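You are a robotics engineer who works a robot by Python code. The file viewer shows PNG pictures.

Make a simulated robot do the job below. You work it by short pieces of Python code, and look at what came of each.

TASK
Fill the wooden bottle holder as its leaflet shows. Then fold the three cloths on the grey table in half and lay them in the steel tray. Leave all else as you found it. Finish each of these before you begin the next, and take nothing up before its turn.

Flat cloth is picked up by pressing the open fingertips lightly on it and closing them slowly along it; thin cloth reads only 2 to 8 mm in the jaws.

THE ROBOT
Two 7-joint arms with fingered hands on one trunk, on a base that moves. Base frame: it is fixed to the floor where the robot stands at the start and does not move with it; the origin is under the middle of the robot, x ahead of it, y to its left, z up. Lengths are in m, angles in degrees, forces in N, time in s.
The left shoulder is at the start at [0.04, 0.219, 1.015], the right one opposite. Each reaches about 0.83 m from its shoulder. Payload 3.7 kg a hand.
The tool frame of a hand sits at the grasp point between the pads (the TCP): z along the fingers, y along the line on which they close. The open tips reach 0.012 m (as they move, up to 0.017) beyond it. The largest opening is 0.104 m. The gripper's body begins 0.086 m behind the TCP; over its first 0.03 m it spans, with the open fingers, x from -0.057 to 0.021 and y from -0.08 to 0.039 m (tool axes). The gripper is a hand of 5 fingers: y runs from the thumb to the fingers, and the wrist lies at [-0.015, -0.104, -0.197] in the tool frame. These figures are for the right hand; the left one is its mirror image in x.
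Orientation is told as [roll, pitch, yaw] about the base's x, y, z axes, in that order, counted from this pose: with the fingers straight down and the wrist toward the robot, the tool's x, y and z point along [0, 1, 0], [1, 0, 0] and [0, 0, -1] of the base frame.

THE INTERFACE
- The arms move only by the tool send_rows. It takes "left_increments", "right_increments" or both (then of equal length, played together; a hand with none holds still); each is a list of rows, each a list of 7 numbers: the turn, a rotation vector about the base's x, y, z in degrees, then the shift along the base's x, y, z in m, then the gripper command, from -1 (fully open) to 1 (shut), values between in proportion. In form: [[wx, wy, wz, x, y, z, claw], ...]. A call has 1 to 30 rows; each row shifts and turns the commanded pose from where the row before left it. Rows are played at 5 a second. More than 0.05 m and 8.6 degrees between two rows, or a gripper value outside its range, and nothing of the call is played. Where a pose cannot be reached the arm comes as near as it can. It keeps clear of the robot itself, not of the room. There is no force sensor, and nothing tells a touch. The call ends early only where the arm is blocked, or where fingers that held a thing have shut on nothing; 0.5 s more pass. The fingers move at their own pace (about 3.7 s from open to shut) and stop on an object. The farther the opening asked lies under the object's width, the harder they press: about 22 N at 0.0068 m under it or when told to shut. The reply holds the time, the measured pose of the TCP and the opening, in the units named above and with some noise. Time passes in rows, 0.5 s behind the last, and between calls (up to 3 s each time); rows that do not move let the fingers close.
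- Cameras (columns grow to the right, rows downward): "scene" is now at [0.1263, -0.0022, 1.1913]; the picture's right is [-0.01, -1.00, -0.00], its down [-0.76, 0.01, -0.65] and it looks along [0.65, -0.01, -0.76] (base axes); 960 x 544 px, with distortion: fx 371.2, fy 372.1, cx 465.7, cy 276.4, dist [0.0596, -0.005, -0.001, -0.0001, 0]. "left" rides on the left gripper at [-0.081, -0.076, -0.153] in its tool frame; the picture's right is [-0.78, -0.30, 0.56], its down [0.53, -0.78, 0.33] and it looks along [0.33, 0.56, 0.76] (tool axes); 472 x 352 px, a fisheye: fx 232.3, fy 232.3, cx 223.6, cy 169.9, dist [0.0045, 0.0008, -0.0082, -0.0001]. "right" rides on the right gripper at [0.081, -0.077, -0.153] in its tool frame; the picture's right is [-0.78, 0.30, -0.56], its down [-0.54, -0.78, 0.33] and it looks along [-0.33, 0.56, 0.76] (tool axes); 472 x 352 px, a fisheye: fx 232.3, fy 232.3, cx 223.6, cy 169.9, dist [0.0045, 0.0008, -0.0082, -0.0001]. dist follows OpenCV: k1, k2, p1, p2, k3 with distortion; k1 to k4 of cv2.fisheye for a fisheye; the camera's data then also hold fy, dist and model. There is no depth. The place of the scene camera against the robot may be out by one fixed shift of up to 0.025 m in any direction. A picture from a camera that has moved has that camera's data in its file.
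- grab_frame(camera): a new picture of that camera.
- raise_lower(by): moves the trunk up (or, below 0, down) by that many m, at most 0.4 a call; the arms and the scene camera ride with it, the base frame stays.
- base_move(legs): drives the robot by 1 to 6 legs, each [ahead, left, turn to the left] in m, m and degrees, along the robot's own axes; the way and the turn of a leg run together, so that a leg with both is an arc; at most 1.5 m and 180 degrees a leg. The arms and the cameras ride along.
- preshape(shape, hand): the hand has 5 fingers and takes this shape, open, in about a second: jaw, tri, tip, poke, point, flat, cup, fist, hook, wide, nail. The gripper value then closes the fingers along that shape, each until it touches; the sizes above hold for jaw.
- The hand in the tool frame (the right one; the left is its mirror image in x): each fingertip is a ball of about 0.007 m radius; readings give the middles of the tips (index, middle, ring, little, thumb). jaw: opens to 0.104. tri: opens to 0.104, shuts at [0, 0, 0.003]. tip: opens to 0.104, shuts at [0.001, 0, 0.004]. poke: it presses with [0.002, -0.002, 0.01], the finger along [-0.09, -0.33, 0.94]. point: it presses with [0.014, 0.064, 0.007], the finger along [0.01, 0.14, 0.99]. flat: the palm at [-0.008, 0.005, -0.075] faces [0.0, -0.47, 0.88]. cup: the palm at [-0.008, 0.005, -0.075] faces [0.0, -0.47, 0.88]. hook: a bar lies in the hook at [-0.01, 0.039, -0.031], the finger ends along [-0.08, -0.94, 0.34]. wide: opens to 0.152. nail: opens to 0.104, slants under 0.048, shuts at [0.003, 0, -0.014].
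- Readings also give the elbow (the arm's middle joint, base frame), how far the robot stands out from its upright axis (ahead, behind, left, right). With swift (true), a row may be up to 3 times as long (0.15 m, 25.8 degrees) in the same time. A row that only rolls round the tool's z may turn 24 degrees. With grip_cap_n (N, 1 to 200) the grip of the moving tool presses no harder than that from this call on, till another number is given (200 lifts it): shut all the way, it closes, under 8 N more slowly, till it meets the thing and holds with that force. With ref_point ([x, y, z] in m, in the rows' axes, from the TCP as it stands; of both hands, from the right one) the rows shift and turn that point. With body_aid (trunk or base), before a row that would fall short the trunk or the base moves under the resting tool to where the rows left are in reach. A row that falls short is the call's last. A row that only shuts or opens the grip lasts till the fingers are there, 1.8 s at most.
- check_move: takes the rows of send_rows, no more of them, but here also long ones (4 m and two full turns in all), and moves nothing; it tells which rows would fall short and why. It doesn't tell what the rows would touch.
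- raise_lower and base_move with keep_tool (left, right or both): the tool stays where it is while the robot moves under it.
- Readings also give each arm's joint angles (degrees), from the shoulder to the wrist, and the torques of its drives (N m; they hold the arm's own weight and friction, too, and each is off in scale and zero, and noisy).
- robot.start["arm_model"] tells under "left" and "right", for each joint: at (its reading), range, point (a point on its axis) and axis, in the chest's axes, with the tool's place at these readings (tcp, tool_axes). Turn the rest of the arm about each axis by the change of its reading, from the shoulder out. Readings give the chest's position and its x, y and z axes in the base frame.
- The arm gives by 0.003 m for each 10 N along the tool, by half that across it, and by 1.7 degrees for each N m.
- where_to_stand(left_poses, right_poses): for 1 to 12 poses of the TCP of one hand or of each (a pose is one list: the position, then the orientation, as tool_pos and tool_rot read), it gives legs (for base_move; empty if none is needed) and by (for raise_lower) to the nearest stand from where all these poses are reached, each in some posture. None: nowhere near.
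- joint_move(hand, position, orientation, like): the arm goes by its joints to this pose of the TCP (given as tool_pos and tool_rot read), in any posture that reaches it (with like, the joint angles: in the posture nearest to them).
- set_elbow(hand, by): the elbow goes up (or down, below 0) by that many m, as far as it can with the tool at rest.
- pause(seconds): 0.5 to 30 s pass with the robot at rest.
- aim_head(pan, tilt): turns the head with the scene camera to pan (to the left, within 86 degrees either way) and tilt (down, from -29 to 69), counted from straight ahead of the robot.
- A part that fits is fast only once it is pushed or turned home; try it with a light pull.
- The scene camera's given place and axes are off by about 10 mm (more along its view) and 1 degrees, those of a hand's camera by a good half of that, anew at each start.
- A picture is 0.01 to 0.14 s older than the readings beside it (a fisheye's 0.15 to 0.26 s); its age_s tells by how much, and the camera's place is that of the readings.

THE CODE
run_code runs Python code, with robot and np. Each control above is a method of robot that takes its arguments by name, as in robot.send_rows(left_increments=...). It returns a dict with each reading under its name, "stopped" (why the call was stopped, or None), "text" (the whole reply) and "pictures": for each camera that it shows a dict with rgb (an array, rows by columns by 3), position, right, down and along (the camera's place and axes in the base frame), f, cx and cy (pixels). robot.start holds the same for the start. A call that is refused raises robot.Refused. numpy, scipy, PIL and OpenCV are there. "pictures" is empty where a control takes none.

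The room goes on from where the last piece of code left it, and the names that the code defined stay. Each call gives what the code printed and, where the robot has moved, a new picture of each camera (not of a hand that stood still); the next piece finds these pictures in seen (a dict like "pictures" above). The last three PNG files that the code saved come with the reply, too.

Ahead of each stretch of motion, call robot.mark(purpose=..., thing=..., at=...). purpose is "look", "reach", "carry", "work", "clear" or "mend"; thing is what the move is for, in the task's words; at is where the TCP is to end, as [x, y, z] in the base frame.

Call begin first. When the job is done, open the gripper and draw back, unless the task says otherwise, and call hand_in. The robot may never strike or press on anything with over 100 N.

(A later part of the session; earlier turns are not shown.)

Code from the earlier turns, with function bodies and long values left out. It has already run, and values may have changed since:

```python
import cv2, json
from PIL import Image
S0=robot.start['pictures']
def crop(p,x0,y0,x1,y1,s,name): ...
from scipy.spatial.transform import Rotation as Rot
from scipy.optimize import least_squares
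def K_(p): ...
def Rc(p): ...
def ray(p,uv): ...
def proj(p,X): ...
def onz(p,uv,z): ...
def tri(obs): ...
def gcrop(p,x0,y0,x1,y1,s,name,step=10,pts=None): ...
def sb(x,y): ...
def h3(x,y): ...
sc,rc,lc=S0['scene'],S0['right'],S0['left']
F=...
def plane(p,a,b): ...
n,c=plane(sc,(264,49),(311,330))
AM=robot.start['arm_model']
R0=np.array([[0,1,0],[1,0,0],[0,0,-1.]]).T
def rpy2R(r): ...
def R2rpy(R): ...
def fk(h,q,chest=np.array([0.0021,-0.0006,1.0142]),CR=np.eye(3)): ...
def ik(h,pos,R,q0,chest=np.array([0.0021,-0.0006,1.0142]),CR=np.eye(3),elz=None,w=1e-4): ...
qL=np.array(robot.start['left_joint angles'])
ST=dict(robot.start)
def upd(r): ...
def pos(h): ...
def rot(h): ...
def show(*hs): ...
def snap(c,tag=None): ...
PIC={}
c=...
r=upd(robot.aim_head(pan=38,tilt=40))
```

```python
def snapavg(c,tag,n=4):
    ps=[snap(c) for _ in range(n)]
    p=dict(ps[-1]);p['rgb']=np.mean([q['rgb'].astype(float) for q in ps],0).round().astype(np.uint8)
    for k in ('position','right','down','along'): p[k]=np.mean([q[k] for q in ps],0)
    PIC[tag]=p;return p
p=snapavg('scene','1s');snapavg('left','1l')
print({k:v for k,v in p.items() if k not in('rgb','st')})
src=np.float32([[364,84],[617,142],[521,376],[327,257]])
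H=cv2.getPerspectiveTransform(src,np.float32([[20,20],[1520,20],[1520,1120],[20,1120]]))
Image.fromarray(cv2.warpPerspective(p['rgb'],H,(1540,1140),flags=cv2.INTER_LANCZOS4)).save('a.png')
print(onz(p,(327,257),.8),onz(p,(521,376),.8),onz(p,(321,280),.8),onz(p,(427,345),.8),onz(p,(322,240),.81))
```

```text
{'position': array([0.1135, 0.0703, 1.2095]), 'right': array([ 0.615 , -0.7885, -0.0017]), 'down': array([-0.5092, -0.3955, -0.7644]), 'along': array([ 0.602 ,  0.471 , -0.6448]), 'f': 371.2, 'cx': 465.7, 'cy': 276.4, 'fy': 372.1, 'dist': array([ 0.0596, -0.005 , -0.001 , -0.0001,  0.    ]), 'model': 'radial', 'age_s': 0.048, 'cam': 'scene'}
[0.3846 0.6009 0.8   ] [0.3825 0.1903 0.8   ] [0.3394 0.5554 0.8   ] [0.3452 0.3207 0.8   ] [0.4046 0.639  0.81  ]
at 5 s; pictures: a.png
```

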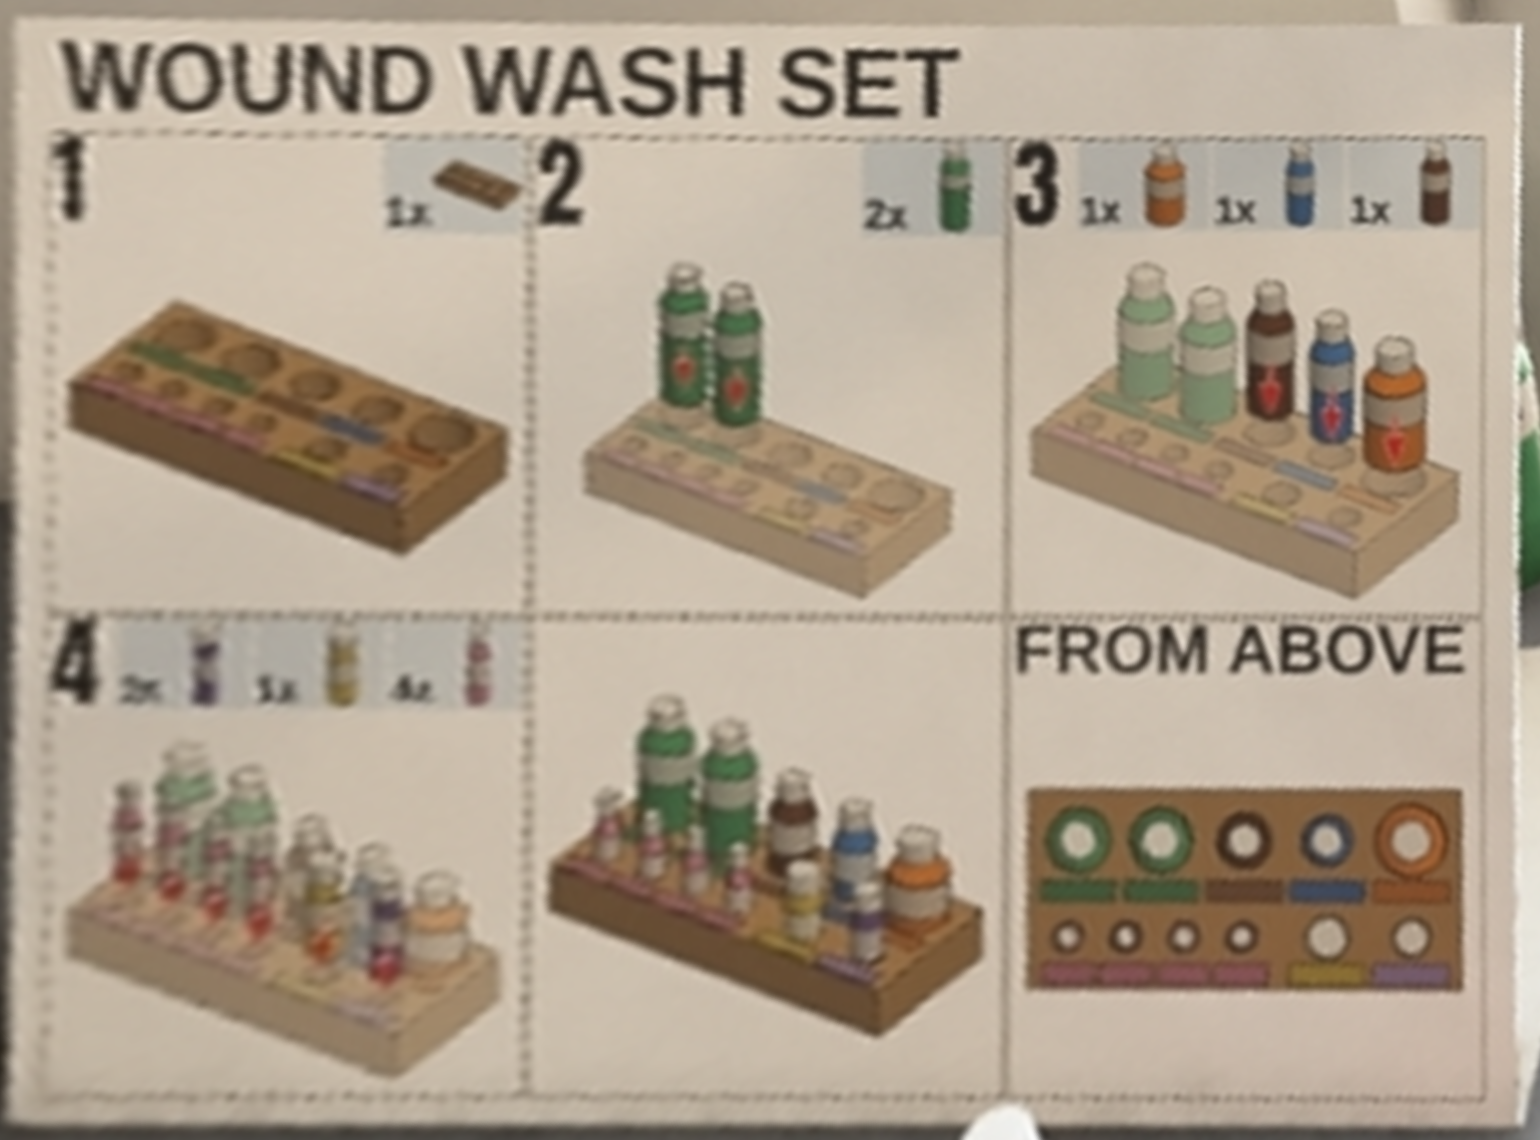

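```python
from scipy.ndimage import map_coordinates, gaussian_filter
HN=['e1','e2','an','hg','bg','s1','s2','s3','s4','gl','sw']
# first guess from the start scene picture
px0=dict(e1=(402,486),e2=(546,461),an=(687,437),hg=(821,413),bg=(954,391),s1=(401,612),s2=(511,591),s3=(619,572),s4=(724,552),gl=(874,525),sw=(1016,498))
wd0=dict(e1=112,e2=108,an=92,hg=84,bg=116,s1=58,s2=56,s3=56,s4=56,gl=76,sw=64)
HOLE={}
for k in HN:
    c=onz(sc,sb(*px0[k]),0.835);e=onz(sc,sb(px0[k][0]+wd0[k]/2,px0[k][1]),0.835)
    HOLE[k]=np.array([c[0],c[1],0.835,np.linalg.norm(e-c)]);print(k,HOLE[k])
def circ(h,n=32):
    a=np.arange(n)*2*np.pi/n
    return np.stack([h[0]+h[3]*np.cos(a),h[1]+h[3]*np.sin(a),np.full(n,h[2])],1)
def adj(p,x):
    q=dict(p);R=Rc(p)@Rot.from_rotvec(x[3:6]).as_matrix()
    q['position']=np.array(p['position'])+Rc(p)@x[:3];q['right'],q['down'],q['along']=R.T;return q
def rays(p,uv):
    pt=np.array(uv,float).reshape(-1,1,2)
    if p['model']=='fisheye': n=cv2.fisheye.undistortPoints(pt,K_(p),np.array(p['dist'],float)).reshape(-1,2)
    else: n=cv2.undistortPointsIter(pt,K_(p),np.array(p['dist'],float),None,None,(3,50,1e-9)).reshape(-1,2)
    d=np.c_[n,np.ones(len(n))];return d/np.linalg.norm(d,axis=1)[:,None]
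def find_hole(p,h,search=8):
    # returns rim points (pixels) of one hole, searched round its predicted place
    g=gaussian_filter(p['rgb'][...,:2].astype(float).mean(2),0.5);Hh,W=g.shape
    U=proj(p,circ(h));c=U.mean(0)
    T=np.roll(U,-1,0)-np.roll(U,1,0);N=np.stack([T[:,1],-T[:,0]],1);N/=np.linalg.norm(N,axis=1)[:,None]
    if ((U-c)*N).sum()<0:N=-N
    if U[:,0].min()<3 or U[:,0].max()>W-4 or U[:,1].min()<3 or U[:,1].max()>Hh-4: return None
    S=lambda P:map_coordinates(g,[P[...,1],P[...,0]],order=1,mode='nearest')
    best=max(((np.minimum(S(U+[dx,dy]+1.5*N)-S(U+[dx,dy]-1.5*N),60).mean(),dx,dy) for dx in range(-search,search+1) for dy in range(-search,search+1)))
    U=U+best[1:];t=np.arange(-2.5,2.51,0.25)
    P=U[:,None]+t[None,:,None]*N[:,None];G=S(P+0.6*N[:,None])-S(P-0.6*N[:,None])
    out=[]
    for i in range(len(U)):
        j=G[i].argmax()
        if G[i,j]<8 or j in(0,len(t)-1):continue
        w=np.clip(G[i]-0.6*G[i,j],0,None)*(abs(t-t[j])<1.3);out.append(U[i]+N[i]*(w@t)/w.sum())
    return (np.array(out),best[0]) if len(out)>18 and best[0]>25 else None
RIM={}
for tag in ['0s','0l','0r','1s','1l']:
    RIM[tag]={}
    for k in HN:
        r=find_hole(PIC[tag],HOLE[k],10)
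        if r is not None: RIM[tag][k]=r[0]
    print(tag,list(RIM[tag]))
gcrop(PIC['1s'],570,300,960,544,3.5,'a.png',20,np.vstack(list(RIM['1s'].values())))
gcrop(PIC['1l'],270,130,472,352,4,'b.png',20,np.vstack(list(RIM['1l'].values())))
gcrop(PIC['0s'],350,195,610,335,5,'c.png',20,np.vstack(list(RIM['0s'].values())))
```

```text
e1 [0.4818 0.1025 0.835  0.0214]
e2 [0.4949 0.048  0.835  0.0211]
an [ 0.5078 -0.0074  0.835   0.0183]
hg [ 0.5211 -0.062   0.835   0.017 ]
bg [ 0.5334 -0.1176  0.835   0.0237]
s1 [0.4193 0.0949 0.835  0.0102]
s2 [0.4285 0.0568 0.835  0.01  ]
s3 [0.437  0.0183 0.835  0.0102]
s4 [ 0.4462 -0.0202  0.835   0.0103]
gl [ 0.4589 -0.0768  0.835   0.0142]
sw [ 0.472  -0.1322  0.835   0.0121]
0s ['e1', 'e2', 'an', 'hg', 'bg', 's1', 's2', 's3', 's4', 'gl', 'sw']
0l ['e1', 'e2', 'an', 'hg', 's1', 's2', 's3', 's4']
0r ['hg', 'bg', 'sw']
1s ['e1', 'e2', 'an', 'hg', 'bg', 's1', 's2', 's3', 's4', 'gl', 'sw']
1l ['e1', 'e2', 'an', 'hg', 'bg', 's1', 's2', 's3', 's4', 'gl']
at 5 s; pictures: a.png, b.png, c.png
```

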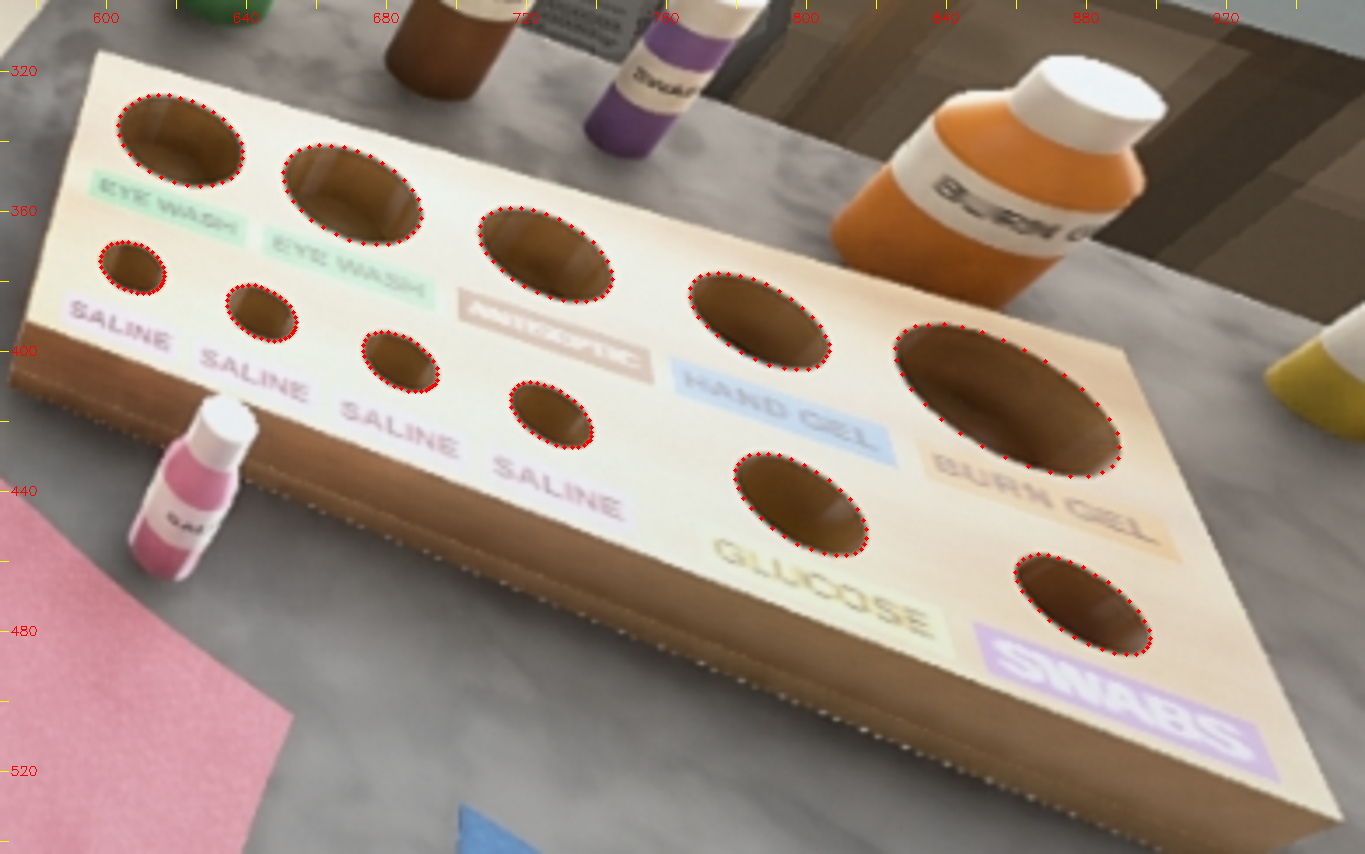

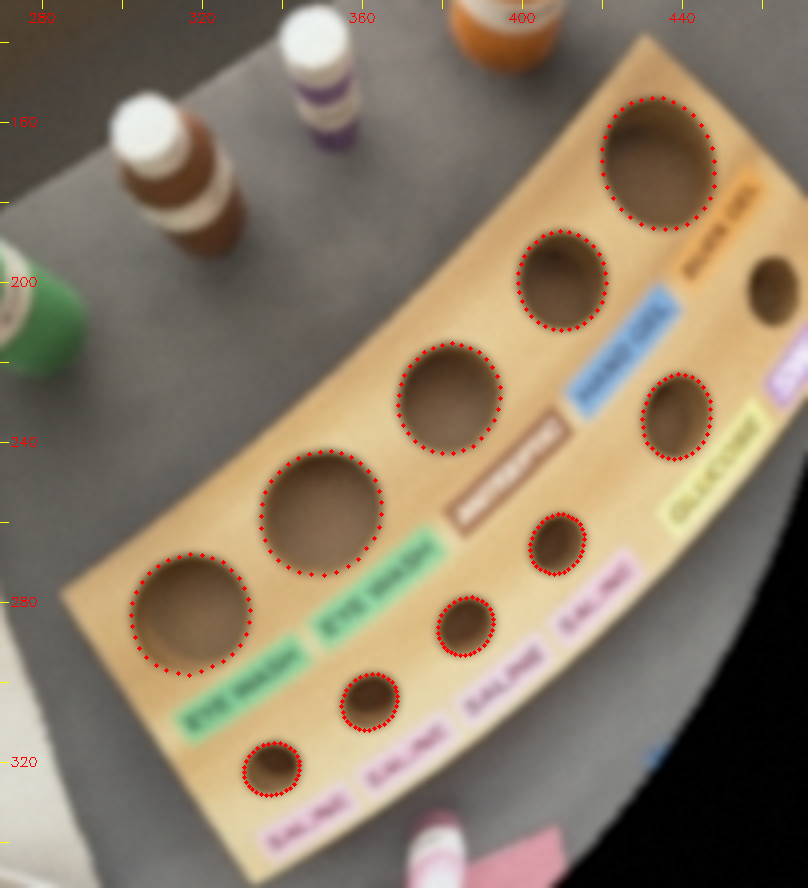

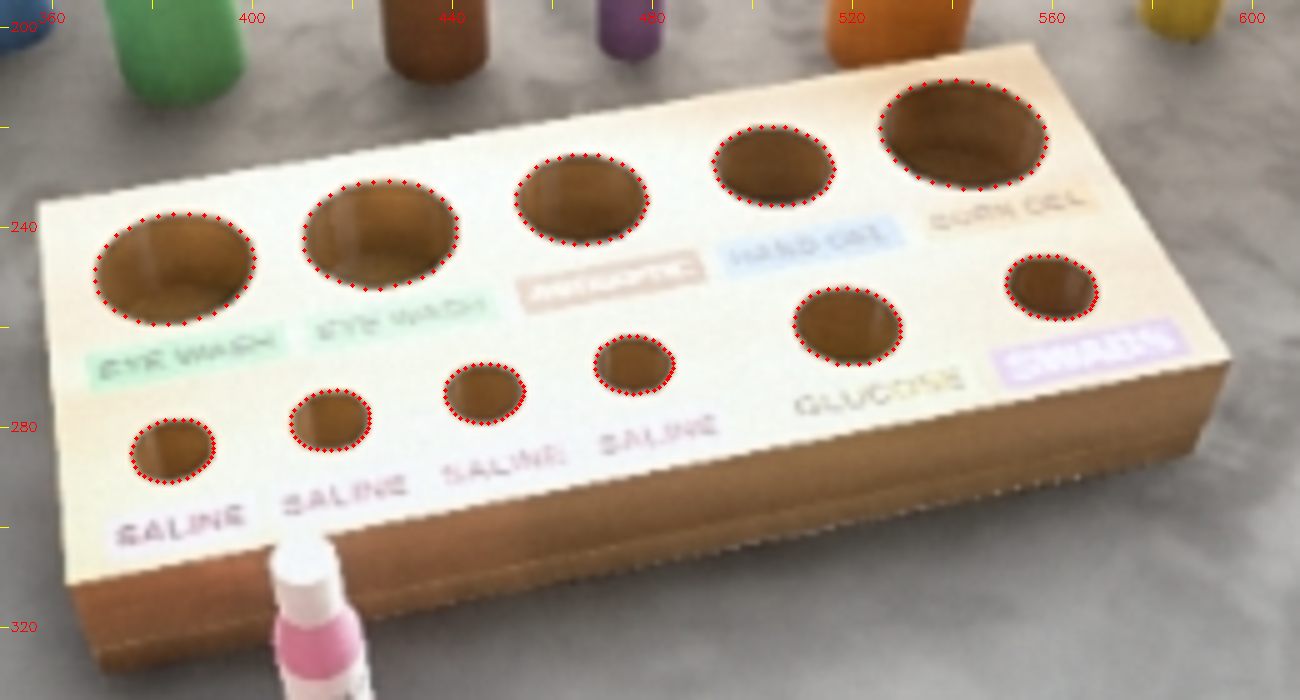

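```python
def tips(st,h): return np.array(st[h+'_tool_pos'])+np.array(st[h+'_fingertips'])@rpy2R(st[h+'_tool_rot']).T
def tile(items,name,s=8,half=25,cols=4):
    ims=[]
    for p,c,pts,lab in items:
        x0,y0=int(c[0])-half,int(c[1])-half
        im=np.array(Image.fromarray(p['rgb']).crop((x0,y0,x0+2*half,y0+2*half)).resize((2*half*s,2*half*s),Image.BICUBIC)).copy()
        for u in np.atleast_2d(pts): cv2.circle(im,(int((u[0]+.5-x0)*s),int((u[1]+.5-y0)*s)),2,(255,0,0),-1)
        for t in range(0,2*half):
            if (x0+t)%10==0: cv2.line(im,(int((t+.5)*s),0),(int((t+.5)*s),8),(0,0,255),1);cv2.putText(im,str(x0+t),(int((t+.5)*s)-14,22),0,0.45,(0,0,255),1)
            if (y0+t)%10==0: cv2.line(im,(0,int((t+.5)*s)),(8,int((t+.5)*s)),(0,0,255),1);cv2.putText(im,str(y0+t),(10,int((t+.5)*s)+4),0,0.45,(0,0,255),1)
        cv2.putText(im,lab,(40,2*half*s-8),0,0.6,(255,0,0),2);ims.append(im)
    while len(ims)%cols: ims.append(np.zeros_like(ims[0]))
    Image.fromarray(np.vstack([np.hstack(ims[i:i+cols]) for i in range(0,len(ims),cols)])).save(name)
def ball(p,X,r=0.007,n=16):
    d=X-p['position'];d/=np.linalg.norm(d);a=np.cross(d,[0.3,0.2,1]);a/=np.linalg.norm(a);b=np.cross(d,a)
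    t=np.arange(n)*2*np.pi/n;return proj(p,X+r*(np.cos(t)[:,None]*a+np.sin(t)[:,None]*b))
it=[]
for tag,h in [('0s','left'),('0s','right'),('1s','left'),('0l','left'),('0r','right')]:
    p=PIC[tag];T=tips(p['st'],h)
    for i in (4,0):
        it.append((p,proj(p,T[i]),np.vstack([ball(p,T[j]) for j in ((4,) if i==4 else (0,1,2))]),tag+h+str(i)));print(tag,h,i,proj(p,T[i]),proj(p,T[1]))
tile(it,'a.png')
```

```text
0s left 4 [314.212  152.1562] [326.9173 103.6552]
0s left 0 [339.4787 104.0338] [326.9173 103.6552]
0s right 4 [664.1196 190.0529] [640.9936 138.6812]
0s right 0 [629.4291 138.4495] [640.9936 138.6812]
1s left 4 [673.3057 225.9284] [691.402  181.9705]
1s left 0 [706.4296 185.8447] [691.402  181.9705]
0l left 4 [249.3493 283.0558] [199.038  166.3669]
0l left 0 [212.0954 157.6212] [199.038  166.3669]
0r right 4 [198.7075 281.7495] [248.393 165.702]
0r right 0 [236.2296 156.3911] [248.393 165.702]
at 5 s; pictures: a.png
```

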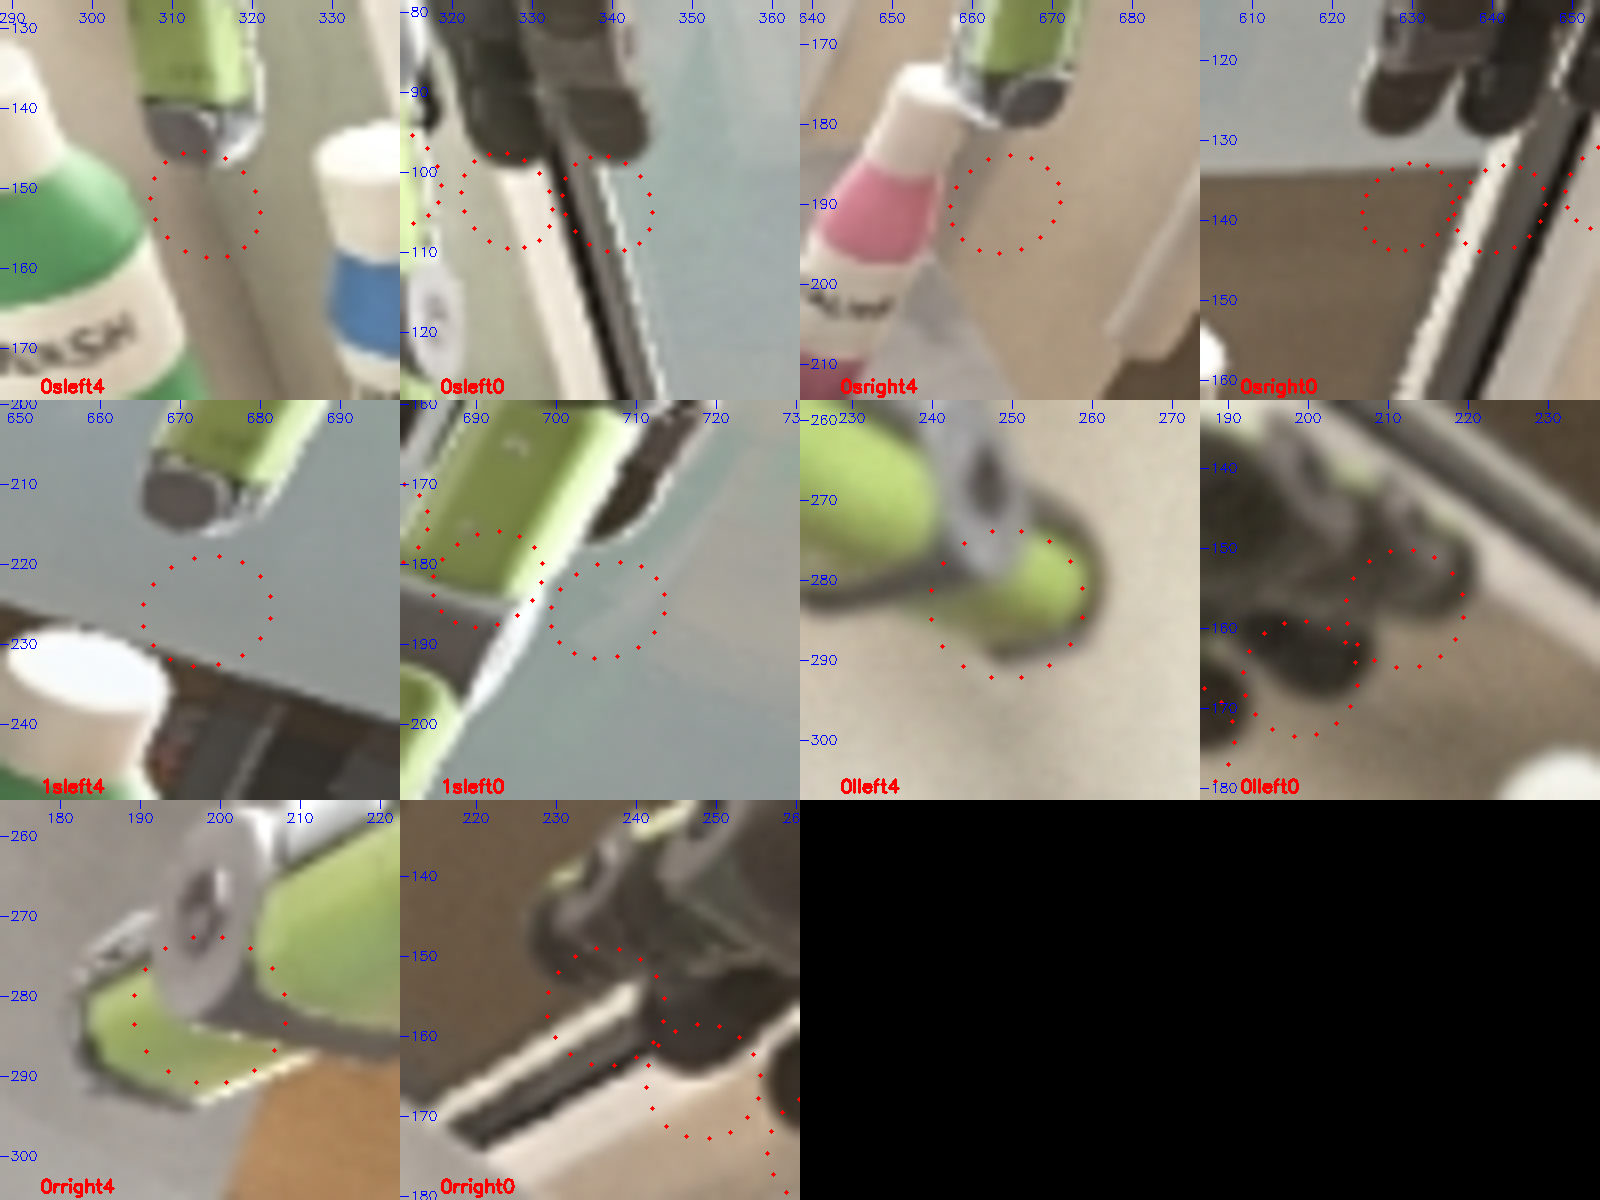

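```python
TIPOBS=[('0s','left',4,(314.5,140.3)),('0s','left',0,(339.3,93)),('0s','left',1,(326.8,93.5)),
('0s','right',4,(665.3,173.8)),('0s','right',0,(627.8,124)),('0s','right',1,(640.8,124.3)),
('1s','left',4,(673,209.8)),('1s','left',0,(706.8,171.5)),
('0l','left',4,(251.5,279.5)),('0l','left',0,(213.5,151.5)),('0l','left',1,(201,161.5)),
('0r','right',4,(192.3,284)),('0r','right',0,(234,146)),('0r','right',1,(247.5,157.5))]
PTS={k:[({id(sc):'0s',id(lc):'0l',id(rc):'0r'}[id(p)],uv) for p,uv in F[k]] for k in ['cFL','cFR','cNR','cNL','blue','g2','brown','purple','orange','yellow','leafcorner','tablecorner']}
def l4(x,y): return (270+x/4-.5,130+y/4-.5)
def s35(x,y): return (570+x/3.5-.5,300+y/3.5-.5)
PTS['cFL']+=[('1s',s35(99,51)),('1l',l4(60,594))];PTS['cFR']+=[('1s',s35(1123,349)),('1l',l4(646,33))]
PTS['cNR']+=[('1s',s35(1342,819))];PTS['cNL']+=[('1s',s35(25,322)),('1l',l4(253,884))]
PTS['brown']+=[('1l',l4(145,128))];PTS['purple']+=[('1l',l4(314,38))];PTS['orange']+=[('1s',s35(1102,89))];PTS['g2']+=[('1s',(658.3,233.5))]
CAL=dict(scene=np.zeros(6),left=np.zeros(6),right=np.zeros(6),shift=np.zeros(3))
def heading(st): return np.radians(st['robot x, y, heading'][2]+0.6)
def cal(p,C=None,e=None):
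    C=C or CAL;q=adj(p,C[p['cam']])
    if p['cam']=='scene': q['position']=q['position']+Rot.from_euler('z',heading(p['st'])).apply(C['shift'])
    if e is not None: q=world_adj(q,e)
    return q
def world_adj(q,e):
    q=dict(q);q['position']=q['position']+e[:3];R=Rot.from_rotvec(e[3:]).as_matrix()@Rc(q);q['right'],q['down'],q['along']=R.T;return q
def BA(tags,verbose=True):
    global CAL,HOLE,PERR,P3
    names=list(PTS);cams=['scene','left','right']
    x0=np.concatenate([CAL[c] for c in cams]+[CAL['shift'],[HOLE['e1'][2]]]+[HOLE[k][[0,1,3]] for k in HN]+[np.zeros(6*len(tags))]+[tri([(cal(PIC[t]),uv) for t,uv in PTS[k]])[0] for k in names]+[np.zeros(6)])
    D={t:{k:rays(PIC[t],RIM[t][k]) for k in RIM.get(t,{})} for t in tags}
    def un(x):
        C={c:x[6*i:6*i+6] for i,c in enumerate(cams)};C['shift']=x[18:21];z=x[21]
        Hh={k:np.array([x[22+3*i],x[23+3*i],z,x[24+3*i]]) for i,k in enumerate(HN)};o=55
        E={t:x[o+6*i:o+6*i+6] for i,t in enumerate(tags)};o+=6*len(tags)
        P={k:x[o+3*i:o+3*i+3] for i,k in enumerate(names)}
        return C,Hh,E,P,dict(left=x[-6:-3],right=x[-3:])
    def f(x,parts=False):
        C,Hh,E,P,TE=un(x);Q={t:cal(PIC[t],C,E[t]) for t in tags};r1=[];r2=[];r3=[];r4=[]
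        for t in tags:
            for k,d in D[t].items():
                w=d@Rc(Q[t]).T;o=Q[t]['position'];X=o+w*((Hh[k][2]-o[2])/w[:,2])[:,None]
                e=np.hypot(X[:,0]-Hh[k][0],X[:,1]-Hh[k][1])-Hh[k][3];r1.append((e-0.8*e.mean())/0.0006)
            sp,sr=(0.0007,0.12) if PIC[t]['cam']=='scene' else (0.0012,0.25)
            if PIC[t]['cam']=='scene': r4+=[E[t][:3]/sp,E[t][3:]/np.radians(sr)]
            else: r4+=[(E[t][:3]-TE[PIC[t]['cam']])/sp,E[t][3:]/np.radians(sr)]
        for t,h,i,uv in TIPOBS:
            if t not in tags: continue
            X=tips(PIC[t]['st'],h)[i]
            r2.append((proj(Q[t],X+TE[h])-uv)/1.0 if PIC[t]['cam']=='scene' else (proj(cal(PIC[t],C),X)-uv)/1.2)
        for k in names:
            for t,uv in PTS[k]: r3.append((proj(Q[t],P[k])-uv)/0.7)
            if k[0]=='c': r3.append([(P[k][2]-Hh['e1'][2])/0.0003])
        r4+=[C['scene'][:3]/0.008,C['scene'][3:]/np.radians(0.8),C['shift']/0.012,TE['left']/0.002,TE['right']/0.002]
        for c in cams[1:]: r4+=[C[c][:3]/0.004,C[c][3:]/np.radians(0.5)]
        R=[np.concatenate(r) for r in (r1,r2,r3,r4)]
        return R if parts else np.concatenate(R)
    s=least_squares(f,x0,x_scale=1e-3,loss='soft_l1',f_scale=2,max_nfev=25)
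    CAL,HOLE,PERR,P3,TE=un(s.x)
    if verbose:
        print('rms',[round(float(np.sqrt((r**2).mean())),2) for r in f(s.x,True)]);print(f(s.x,True)[1].round(1))
        for c in cams: print(c,CAL[c][:3],np.degrees(CAL[c][3:]))
        print('shift',CAL['shift'],TE)
        for t in tags: print(t,PERR[t][:3],np.degrees(PERR[t][3:]))
        for k in HN: print(k,HOLE[k])
        for k in names: print(k,P3[k])
BA(['0s','0l','0r','1s','1l'])
```

```text
rms [0.24, 0.74, 0.43, 0.71]
[-1.  -0.2 -0.8  1.1 -0.9  0.3 -0.5 -0.2  1.3  0.4 -0.   0.3  1.9 -0.5
  0.4  0.1 -0.  -0.7  0.4  1.  -0.3  0.   0.2 -1.2  0.1  1.3 -0.3  0.2]
scene [-0.0031  0.0097 -0.0037] [0.339 0.047 0.396]
left [-0.0024  0.0026  0.0011] [-0.475   0.1837 -0.3881]
right [0.0024 0.0066 0.0146] [-0.0987  0.0845  0.0643]
shift [-0.0014 -0.0028 -0.0106] {'left': array([ 0.0002, -0.0009, -0.0019]), 'right': array([-0.0002,  0.001 ,  0.0023])}
0s [0.     0.0001 0.0001] [ 0.0082  0.0266 -0.0038]
0l [ 0.0002 -0.0013 -0.0012] [-0.1018  0.0123 -0.2423]
0r [-0.0006  0.0008  0.0027] [-0.0142 -0.0364  0.0156]
1s [-0.     -0.0001 -0.0002] [ 0.0191 -0.0284 -0.004 ]
1l [ 0.0003 -0.0003 -0.0019] [0.0515 0.0044 0.3476]
e1 [0.4785 0.1035 0.819  0.0214]
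e2 [0.4908 0.0482 0.819  0.0214]
an [ 0.5033 -0.008   0.819   0.0184]
hg [ 0.5157 -0.0633  0.819   0.0169]
bg [ 0.5282 -0.1195  0.819   0.0239]
s1 [0.4139 0.0962 0.819  0.01  ]
s2 [0.4226 0.0574 0.819  0.01  ]
s3 [0.4312 0.0186 0.819  0.01  ]
s4 [ 0.4399 -0.0203  0.819   0.01  ]
gl [ 0.4525 -0.0774  0.819   0.014 ]
sw [ 0.4651 -0.1336  0.819   0.0122]
cFL [0.5046 0.1447 0.819 ]
cFR [ 0.5692 -0.146   0.819 ]
cNR [ 0.4387 -0.175   0.8189]
cNL [0.3733 0.1157 0.8189]
blue [0.6346 0.184  0.8799]
g2 [0.6134 0.1229 0.9027]
brown [0.6197 0.0382 0.8824]
purple [ 0.6241 -0.0268  0.8628]
orange [ 0.6197 -0.116   0.8729]
yellow [ 0.6297 -0.2137  0.8585]
leafcorner [0.564  0.1834 0.7829]
tablecorner [ 0.6711 -0.3332  0.777 ]
at 5 s; pictures: none, as the robot has not moved
```

```python
def CP(t): return cal(PIC[t],None,PERR.get(t))
ZT=0.782
# type: R, Hbody, rcap, hcap, H
TY=dict(green=[0.02,0.09,0.0125,0.018,0.121],blue=[0.0155,0.072,0.010,0.015,0.098],brown=[0.017,0.073,0.0105,0.016,0.10],purple=[0.0105,0.064,0.011,0.016,0.081],
 orange=[0.0225,0.062,0.013,0.015,0.091],yellow=[0.0125,0.06,0.013,0.016,0.077],pink=[0.0085,0.043,0.0065,0.013,0.066])
BOT={}
for k,t in [('blue','blue'),('g2','green'),('brown','brown'),('purple','purple'),('orange','orange'),('yellow','yellow')]: BOT[k]=[t,np.array([P3[k][0],P3[k][1],ZT])]
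c0=CP('0s')
for k,uv in dict(p1=(211,370),p2=(417,343),p3=(658,310),p4=(638,215)).items(): BOT[k]=['pink',onz(c0,uv,ZT)]
BOT['g1']=['green',onz(c0,(310,204),ZT)]
def frame(ax):
    ax=np.array(ax,float);ax/=np.linalg.norm(ax);a=np.cross([0,1,0],ax);a/=np.linalg.norm(a);return a,np.cross(ax,a),ax
def outline(p,ty,b,ax=(0,0,1),parts=('side','bot','top','capside')):
    R,Hb,rc_,hc,H=ty;_,_,ax=frame(ax);v=p['position']-b;v=v-ax*(v@ax);D=np.linalg.norm(v);v/=D;w=np.cross(ax,v);out=[]
    def tang(r,s): c=min(r/D,1);return c*v+s*np.sqrt(1-c*c)*w
    for s in(-1,1):
        if 'side' in parts:
            n=tang(R,s)
            for z in np.linspace(0.003,Hb-0.003,16): out.append(('side',b+ax*z+R*n,n,z))
        if 'capside' in parts:
            n=tang(rc_,s)
            for z in np.linspace(H-hc+0.003,H-0.003,4): out.append(('capside',b+ax*z+rc_*n,n,z))
    a0=np.arccos(min(R/D,1))
    if 'bot' in parts:
        for a in np.linspace(-a0,a0,15)[1:-1]: n=np.cos(a)*v+np.sin(a)*w;out.append(('bot',b+R*n,n,0))
    a0=np.arccos(min(rc_/D,1))
    if 'top' in parts:
        for a in np.linspace(a0,2*np.pi-a0,13)[1:-1]: n=np.cos(a)*v+np.sin(a)*w;out.append(('top',b+ax*H+rc_*n,n,H))
    return out
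def opts(p,ty,b,ax=(0,0,1)): return proj(p,np.array([o[1] for o in outline(p,ty,b,ax)]))
def showbots(tag,name,keys=None,s=4,half=48,cols=4):
    p=CP(tag);it=[]
    for k in keys or BOT:
        t,b=BOT[k];c=proj(p,b+[0,0,TY[t][4]/2])
        if 0<c[0]<p['rgb'].shape[1] and 0<c[1]<p['rgb'].shape[0]: it.append((p,c,opts(p,TY[t],b),k))
    tile(it,name,s,half,cols)
showbots('0s','a.png');print(BOT)
```

```text
{'blue': ['blue', array([0.6346, 0.184 , 0.782 ])], 'g2': ['green', array([0.6134, 0.1229, 0.782 ])], 'brown': ['brown', array([0.6197, 0.0382, 0.782 ])], 'purple': ['purple', array([ 0.6241, -0.0268,  0.782 ])], 'orange': ['orange', array([ 0.6197, -0.116 ,  0.782 ])], 'yellow': ['yellow', array([ 0.6297, -0.2137,  0.782 ])], 'p1': ['pink', array([0.3236, 0.2847, 0.782 ])], 'p2': ['pink', array([0.3514, 0.0548, 0.782 ])], 'p3': ['pink', array([ 0.394 , -0.2523,  0.782 ])], 'p4': ['pink', array([ 0.5804, -0.2865,  0.782 ])], 'g1': ['green', array([0.6224, 0.2504, 0.782 ])]}
at 5 s; pictures: a.png
```

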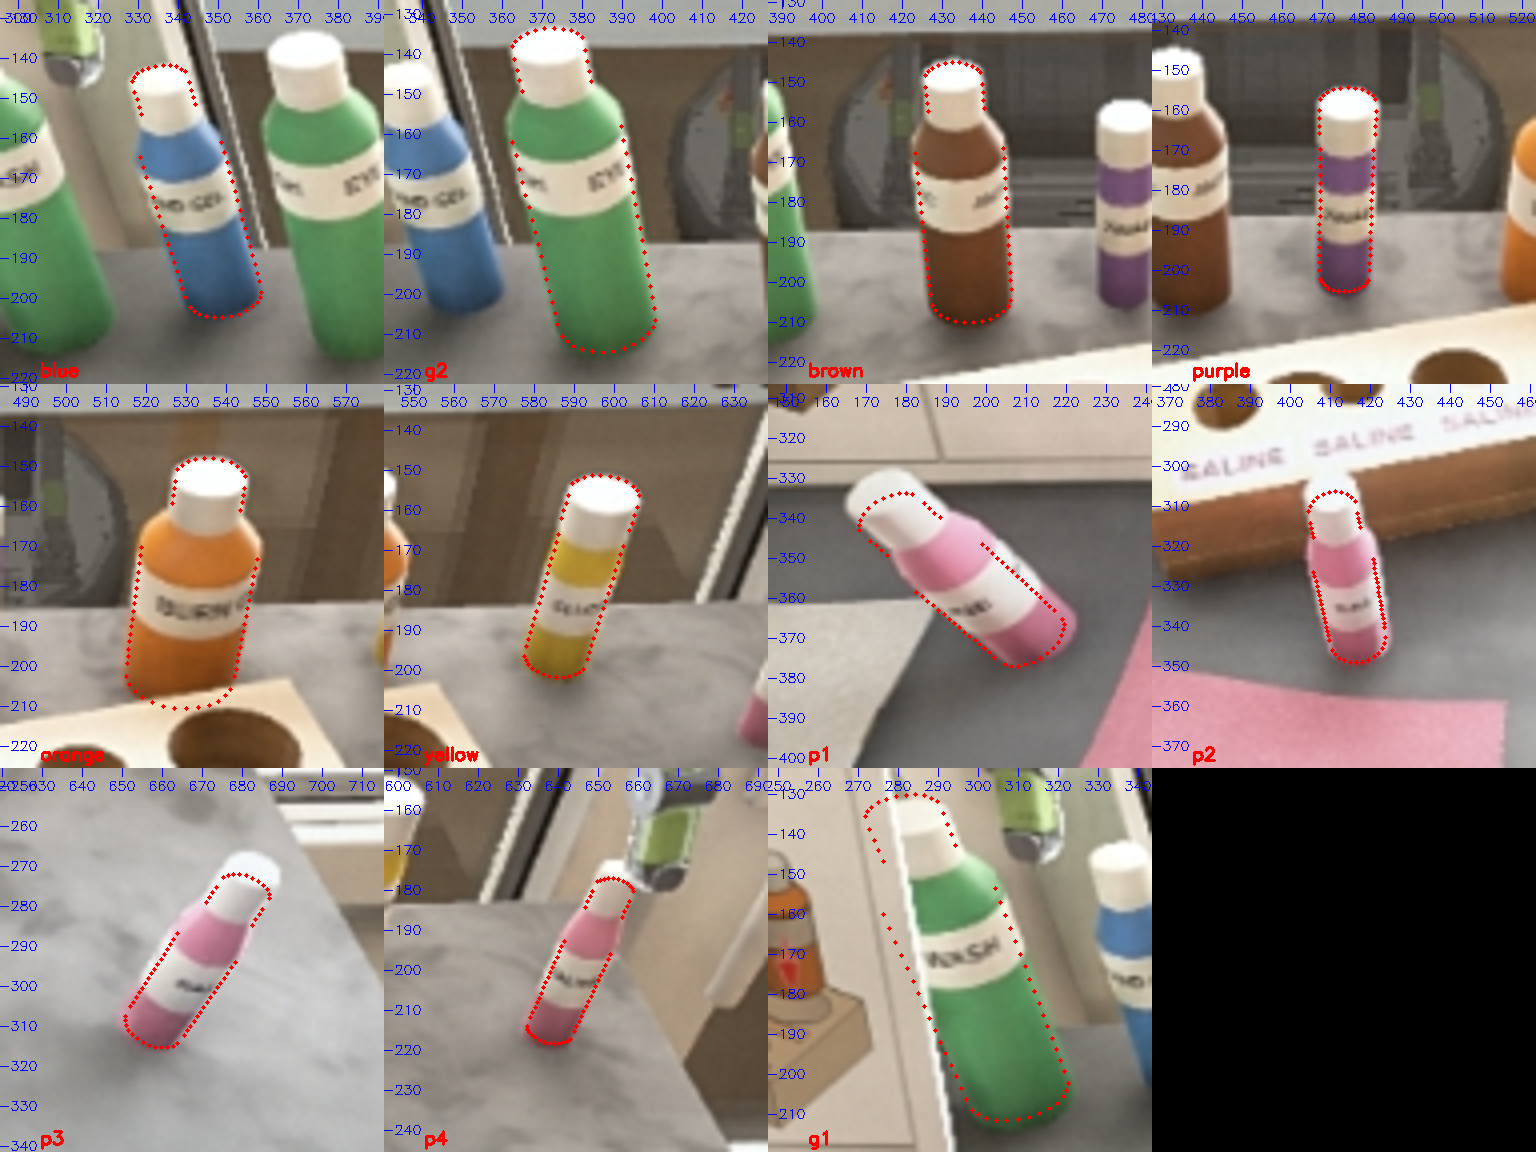

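```python
def lab_(p):
    if 'lab' not in p:
        L=cv2.cvtColor(p['rgb'].astype(np.float32)/255,cv2.COLOR_RGB2Lab);L[...,0]*=0.7
        p['lab']=np.stack([gaussian_filter(L[...,i],0.5) for i in range(3)],-1)
    return p['lab']
def edges(p,raw,ty,b,ax=(0,0,1),rng=3,parts=('side','bot','top','capside'),zmax=1,zmin=-1,thr=3,ok=None):
    O=[o for o in outline(p,ty,b,ax,parts) if zmin<=o[3]<=zmax];L=lab_(raw);Hh,W=L.shape[:2]
    if not O: return []
    X=np.array([o[1] for o in O]);n=np.array([o[2] for o in O]);axn=frame(ax)[2]
    U=np.atleast_2d(proj(p,X));tv=np.array([axn if o[0] in('side','capside') else np.cross(axn,o[2]) for o in O])
    T=np.atleast_2d(proj(p,X+1e-4*tv))-U;T/=np.linalg.norm(T,axis=1)[:,None];N=np.stack([T[:,1],-T[:,0]],1)
    t=np.arange(-rng,rng+.01,0.25);out=[]
    S=lambda P:np.stack([map_coordinates(L[...,i],[P[...,1],P[...,0]],order=1,mode='nearest') for i in range(3)],-1)
    for i,o in enumerate(O):
        if not(4<U[i,0]<W-5 and 4<U[i,1]<Hh-5):continue
        if ok is not None and not ok(o,U[i]):continue
        P=U[i]+t[:,None]*N[i]
        G=np.linalg.norm(sum(S(P+.7*N[i]+s*T[i])-S(P-.7*N[i]+s*T[i]) for s in(-.7,0,.7))/3,axis=1)
        j=(G*np.exp(-0.25*(t/rng)**2)).argmax()
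        if G[j]<thr or j in(0,len(t)-1):continue
        w=np.clip(G-0.6*G[j],0,None)*(abs(t-t[j])<1.3);out.append((o[0],U[i]+N[i]*(w@t)/w.sum()))
    return out
def prep(p,E): return (np.array([e[0] for e in E]),rays(p,[e[1] for e in E]),np.array([e[1] for e in E]))
def bres(p,E,ty,b,ax=(0,0,1)):
    kind,d,_=E;R,Hb,rc_,hc,H=ty;ax=np.array(ax,float);ax/=np.linalg.norm(ax);w=d@Rc(p).T;o=p['position']-b
    c=np.cross(w,ax);ds=np.abs(c@o)/np.linalg.norm(c,axis=1)
    z=np.where(kind=='top',H,0.);X=o+w*((z-o@ax)/(w@ax))[:,None];X=X-np.outer(X@ax,ax);dr=np.linalg.norm(X,axis=1)
    # scale the rim error to the distance across the ray
    n=X/dr[:,None];tt=np.cross(ax,n);m=np.cross(tt,w);m/=np.linalg.norm(m,axis=1)[:,None];k=np.abs((m*n).sum(1))
    return np.select([kind=='side',kind=='capside',kind=='bot',kind=='top'],[ds-R,ds-rc_,(dr-R+0.0004)*k,(dr-rc_)*k])
TY['pink']=[0.0095,0.048,0.007,0.013,0.072]
for k in('p1','p2','p3','p4'): BOT[k][1][1]-=0.001
BOT['g1'][1][:2]-=[0.006,0.004]
VIS={'0s':list(BOT),'1s':['blue','g2','brown','purple','orange','p1','p2'],'0l':['blue','g2','brown','purple','orange'],'1l':['g2','brown','purple','orange','yellow'],'0r':['brown','purple','orange','yellow','p4']}
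def okf(tag,k):
    if k=='g1' and tag=='0s': return lambda o,u:u[0]>278+(u[1]-135)*0.17+2.5
    if k=='orange' and tag[1]=='s': return lambda o,u:o[0]!='bot' and o[3]>0.008
    return None
def fitall(rng):
    global ZT,BE
    Q={t:CP(t) for t in VIS};BE={}
    for t in VIS:
        for k in VIS[t]:
            e=edges(Q[t],PIC[t],TY[BOT[k][0]],BOT[k][1],rng=rng,ok=okf(t,k))
            if e: BE[t,k]=prep(Q[t],e)
    ks=list(BOT);ts=list(TY)
    x0=np.concatenate([[ZT]]+[BOT[k][1][:2] for k in ks]+[np.array(TY[t])[[0,2,4]] for t in ts])
    def un(x):
        B={k:np.array([x[1+2*i],x[2+2*i],x[0]]) for i,k in enumerate(ks)};o=1+2*len(ks)
        T={t:[x[o+3*i],TY[t][1],x[o+3*i+1],TY[t][3],x[o+3*i+2]] for i,t in enumerate(ts)};return B,T
    def f(x):
        B,T=un(x);return np.concatenate([bres(Q[t],E,T[BOT[k][0]],B[k]) for (t,k),E in BE.items()])/0.0005
    s=least_squares(f,x0,x_scale=1e-3,loss='cauchy');B,T=un(s.x);ZT=s.x[0]
    for k in ks:BOT[k][1]=B[k]
    TY.update(T);print('med',np.median(abs(s.fun))*0.5,'mm ZT',ZT)
fitall(4);fitall(3);fitall(2)
for k in BOT:print(k,BOT[k][1],[(t,round(float(np.median(abs(bres(CP(t),BE[t,k],TY[BOT[k][0]],BOT[k][1]))))*1000,2)) for t in VIS if (t,k) in BE])
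for t in TY:print(t,np.array(TY[t]))
showbots('0s','a.png');showbots('0r','b.png',['brown','purple','orange','yellow']);showbots('0l','c.png',['blue','g2','brown','g1'])
```

```text
med 0.2734097884096618 mm ZT 0.78023060964097
med 0.2661586443148703 mm ZT 0.7802341115299304
med 0.25324962876769463 mm ZT 0.780258367226552
blue [0.6375 0.1854 0.7803] [('0s', 0.24), ('1s', 0.21), ('0l', 0.33)]
g2 [0.6142 0.123  0.7803] [('0s', 0.26), ('1s', 0.2), ('0l', 0.31), ('1l', 0.25)]
brown [0.6195 0.0385 0.7803] [('0s', 0.3), ('1s', 0.23), ('0l', 0.35), ('1l', 0.49), ('0r', 0.19)]
purple [ 0.6236 -0.0267  0.7803] [('0s', 0.3), ('1s', 0.19), ('0l', 0.46), ('1l', 0.29), ('0r', 0.22)]
orange [ 0.6199 -0.1159  0.7803] [('0s', 0.35), ('1s', 0.24), ('0l', 0.37), ('1l', 0.33), ('0r', 0.27)]
yellow [ 0.6312 -0.2142  0.7803] [('0s', 0.25), ('1l', 0.27), ('0r', 0.24)]
p1 [0.3252 0.2839 0.7803] [('0s', 0.13), ('1s', 0.14)]
p2 [0.352  0.0545 0.7803] [('0s', 0.17), ('1s', 0.17)]
p3 [ 0.3956 -0.2521  0.7803] [('0s', 0.39)]
p4 [ 0.5807 -0.2861  0.7803] [('0s', 0.35), ('0r', 0.16)]
g1 [0.6199 0.248  0.7803] [('0s', 0.23)]
green [0.0211 0.09   0.0131 0.018  0.1221]
blue [0.0167 0.072  0.0111 0.015  0.0973]
brown [0.0175 0.073  0.0112 0.016  0.1026]
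purple [0.0114 0.064  0.0117 0.016  0.0825]
orange [0.0235 0.062  0.0141 0.015  0.0923]
yellow [0.0139 0.06   0.0137 0.016  0.0772]
pink [0.0098 0.048  0.0072 0.013  0.0751]
at 5 s; pictures: a.png, b.png, c.png
```

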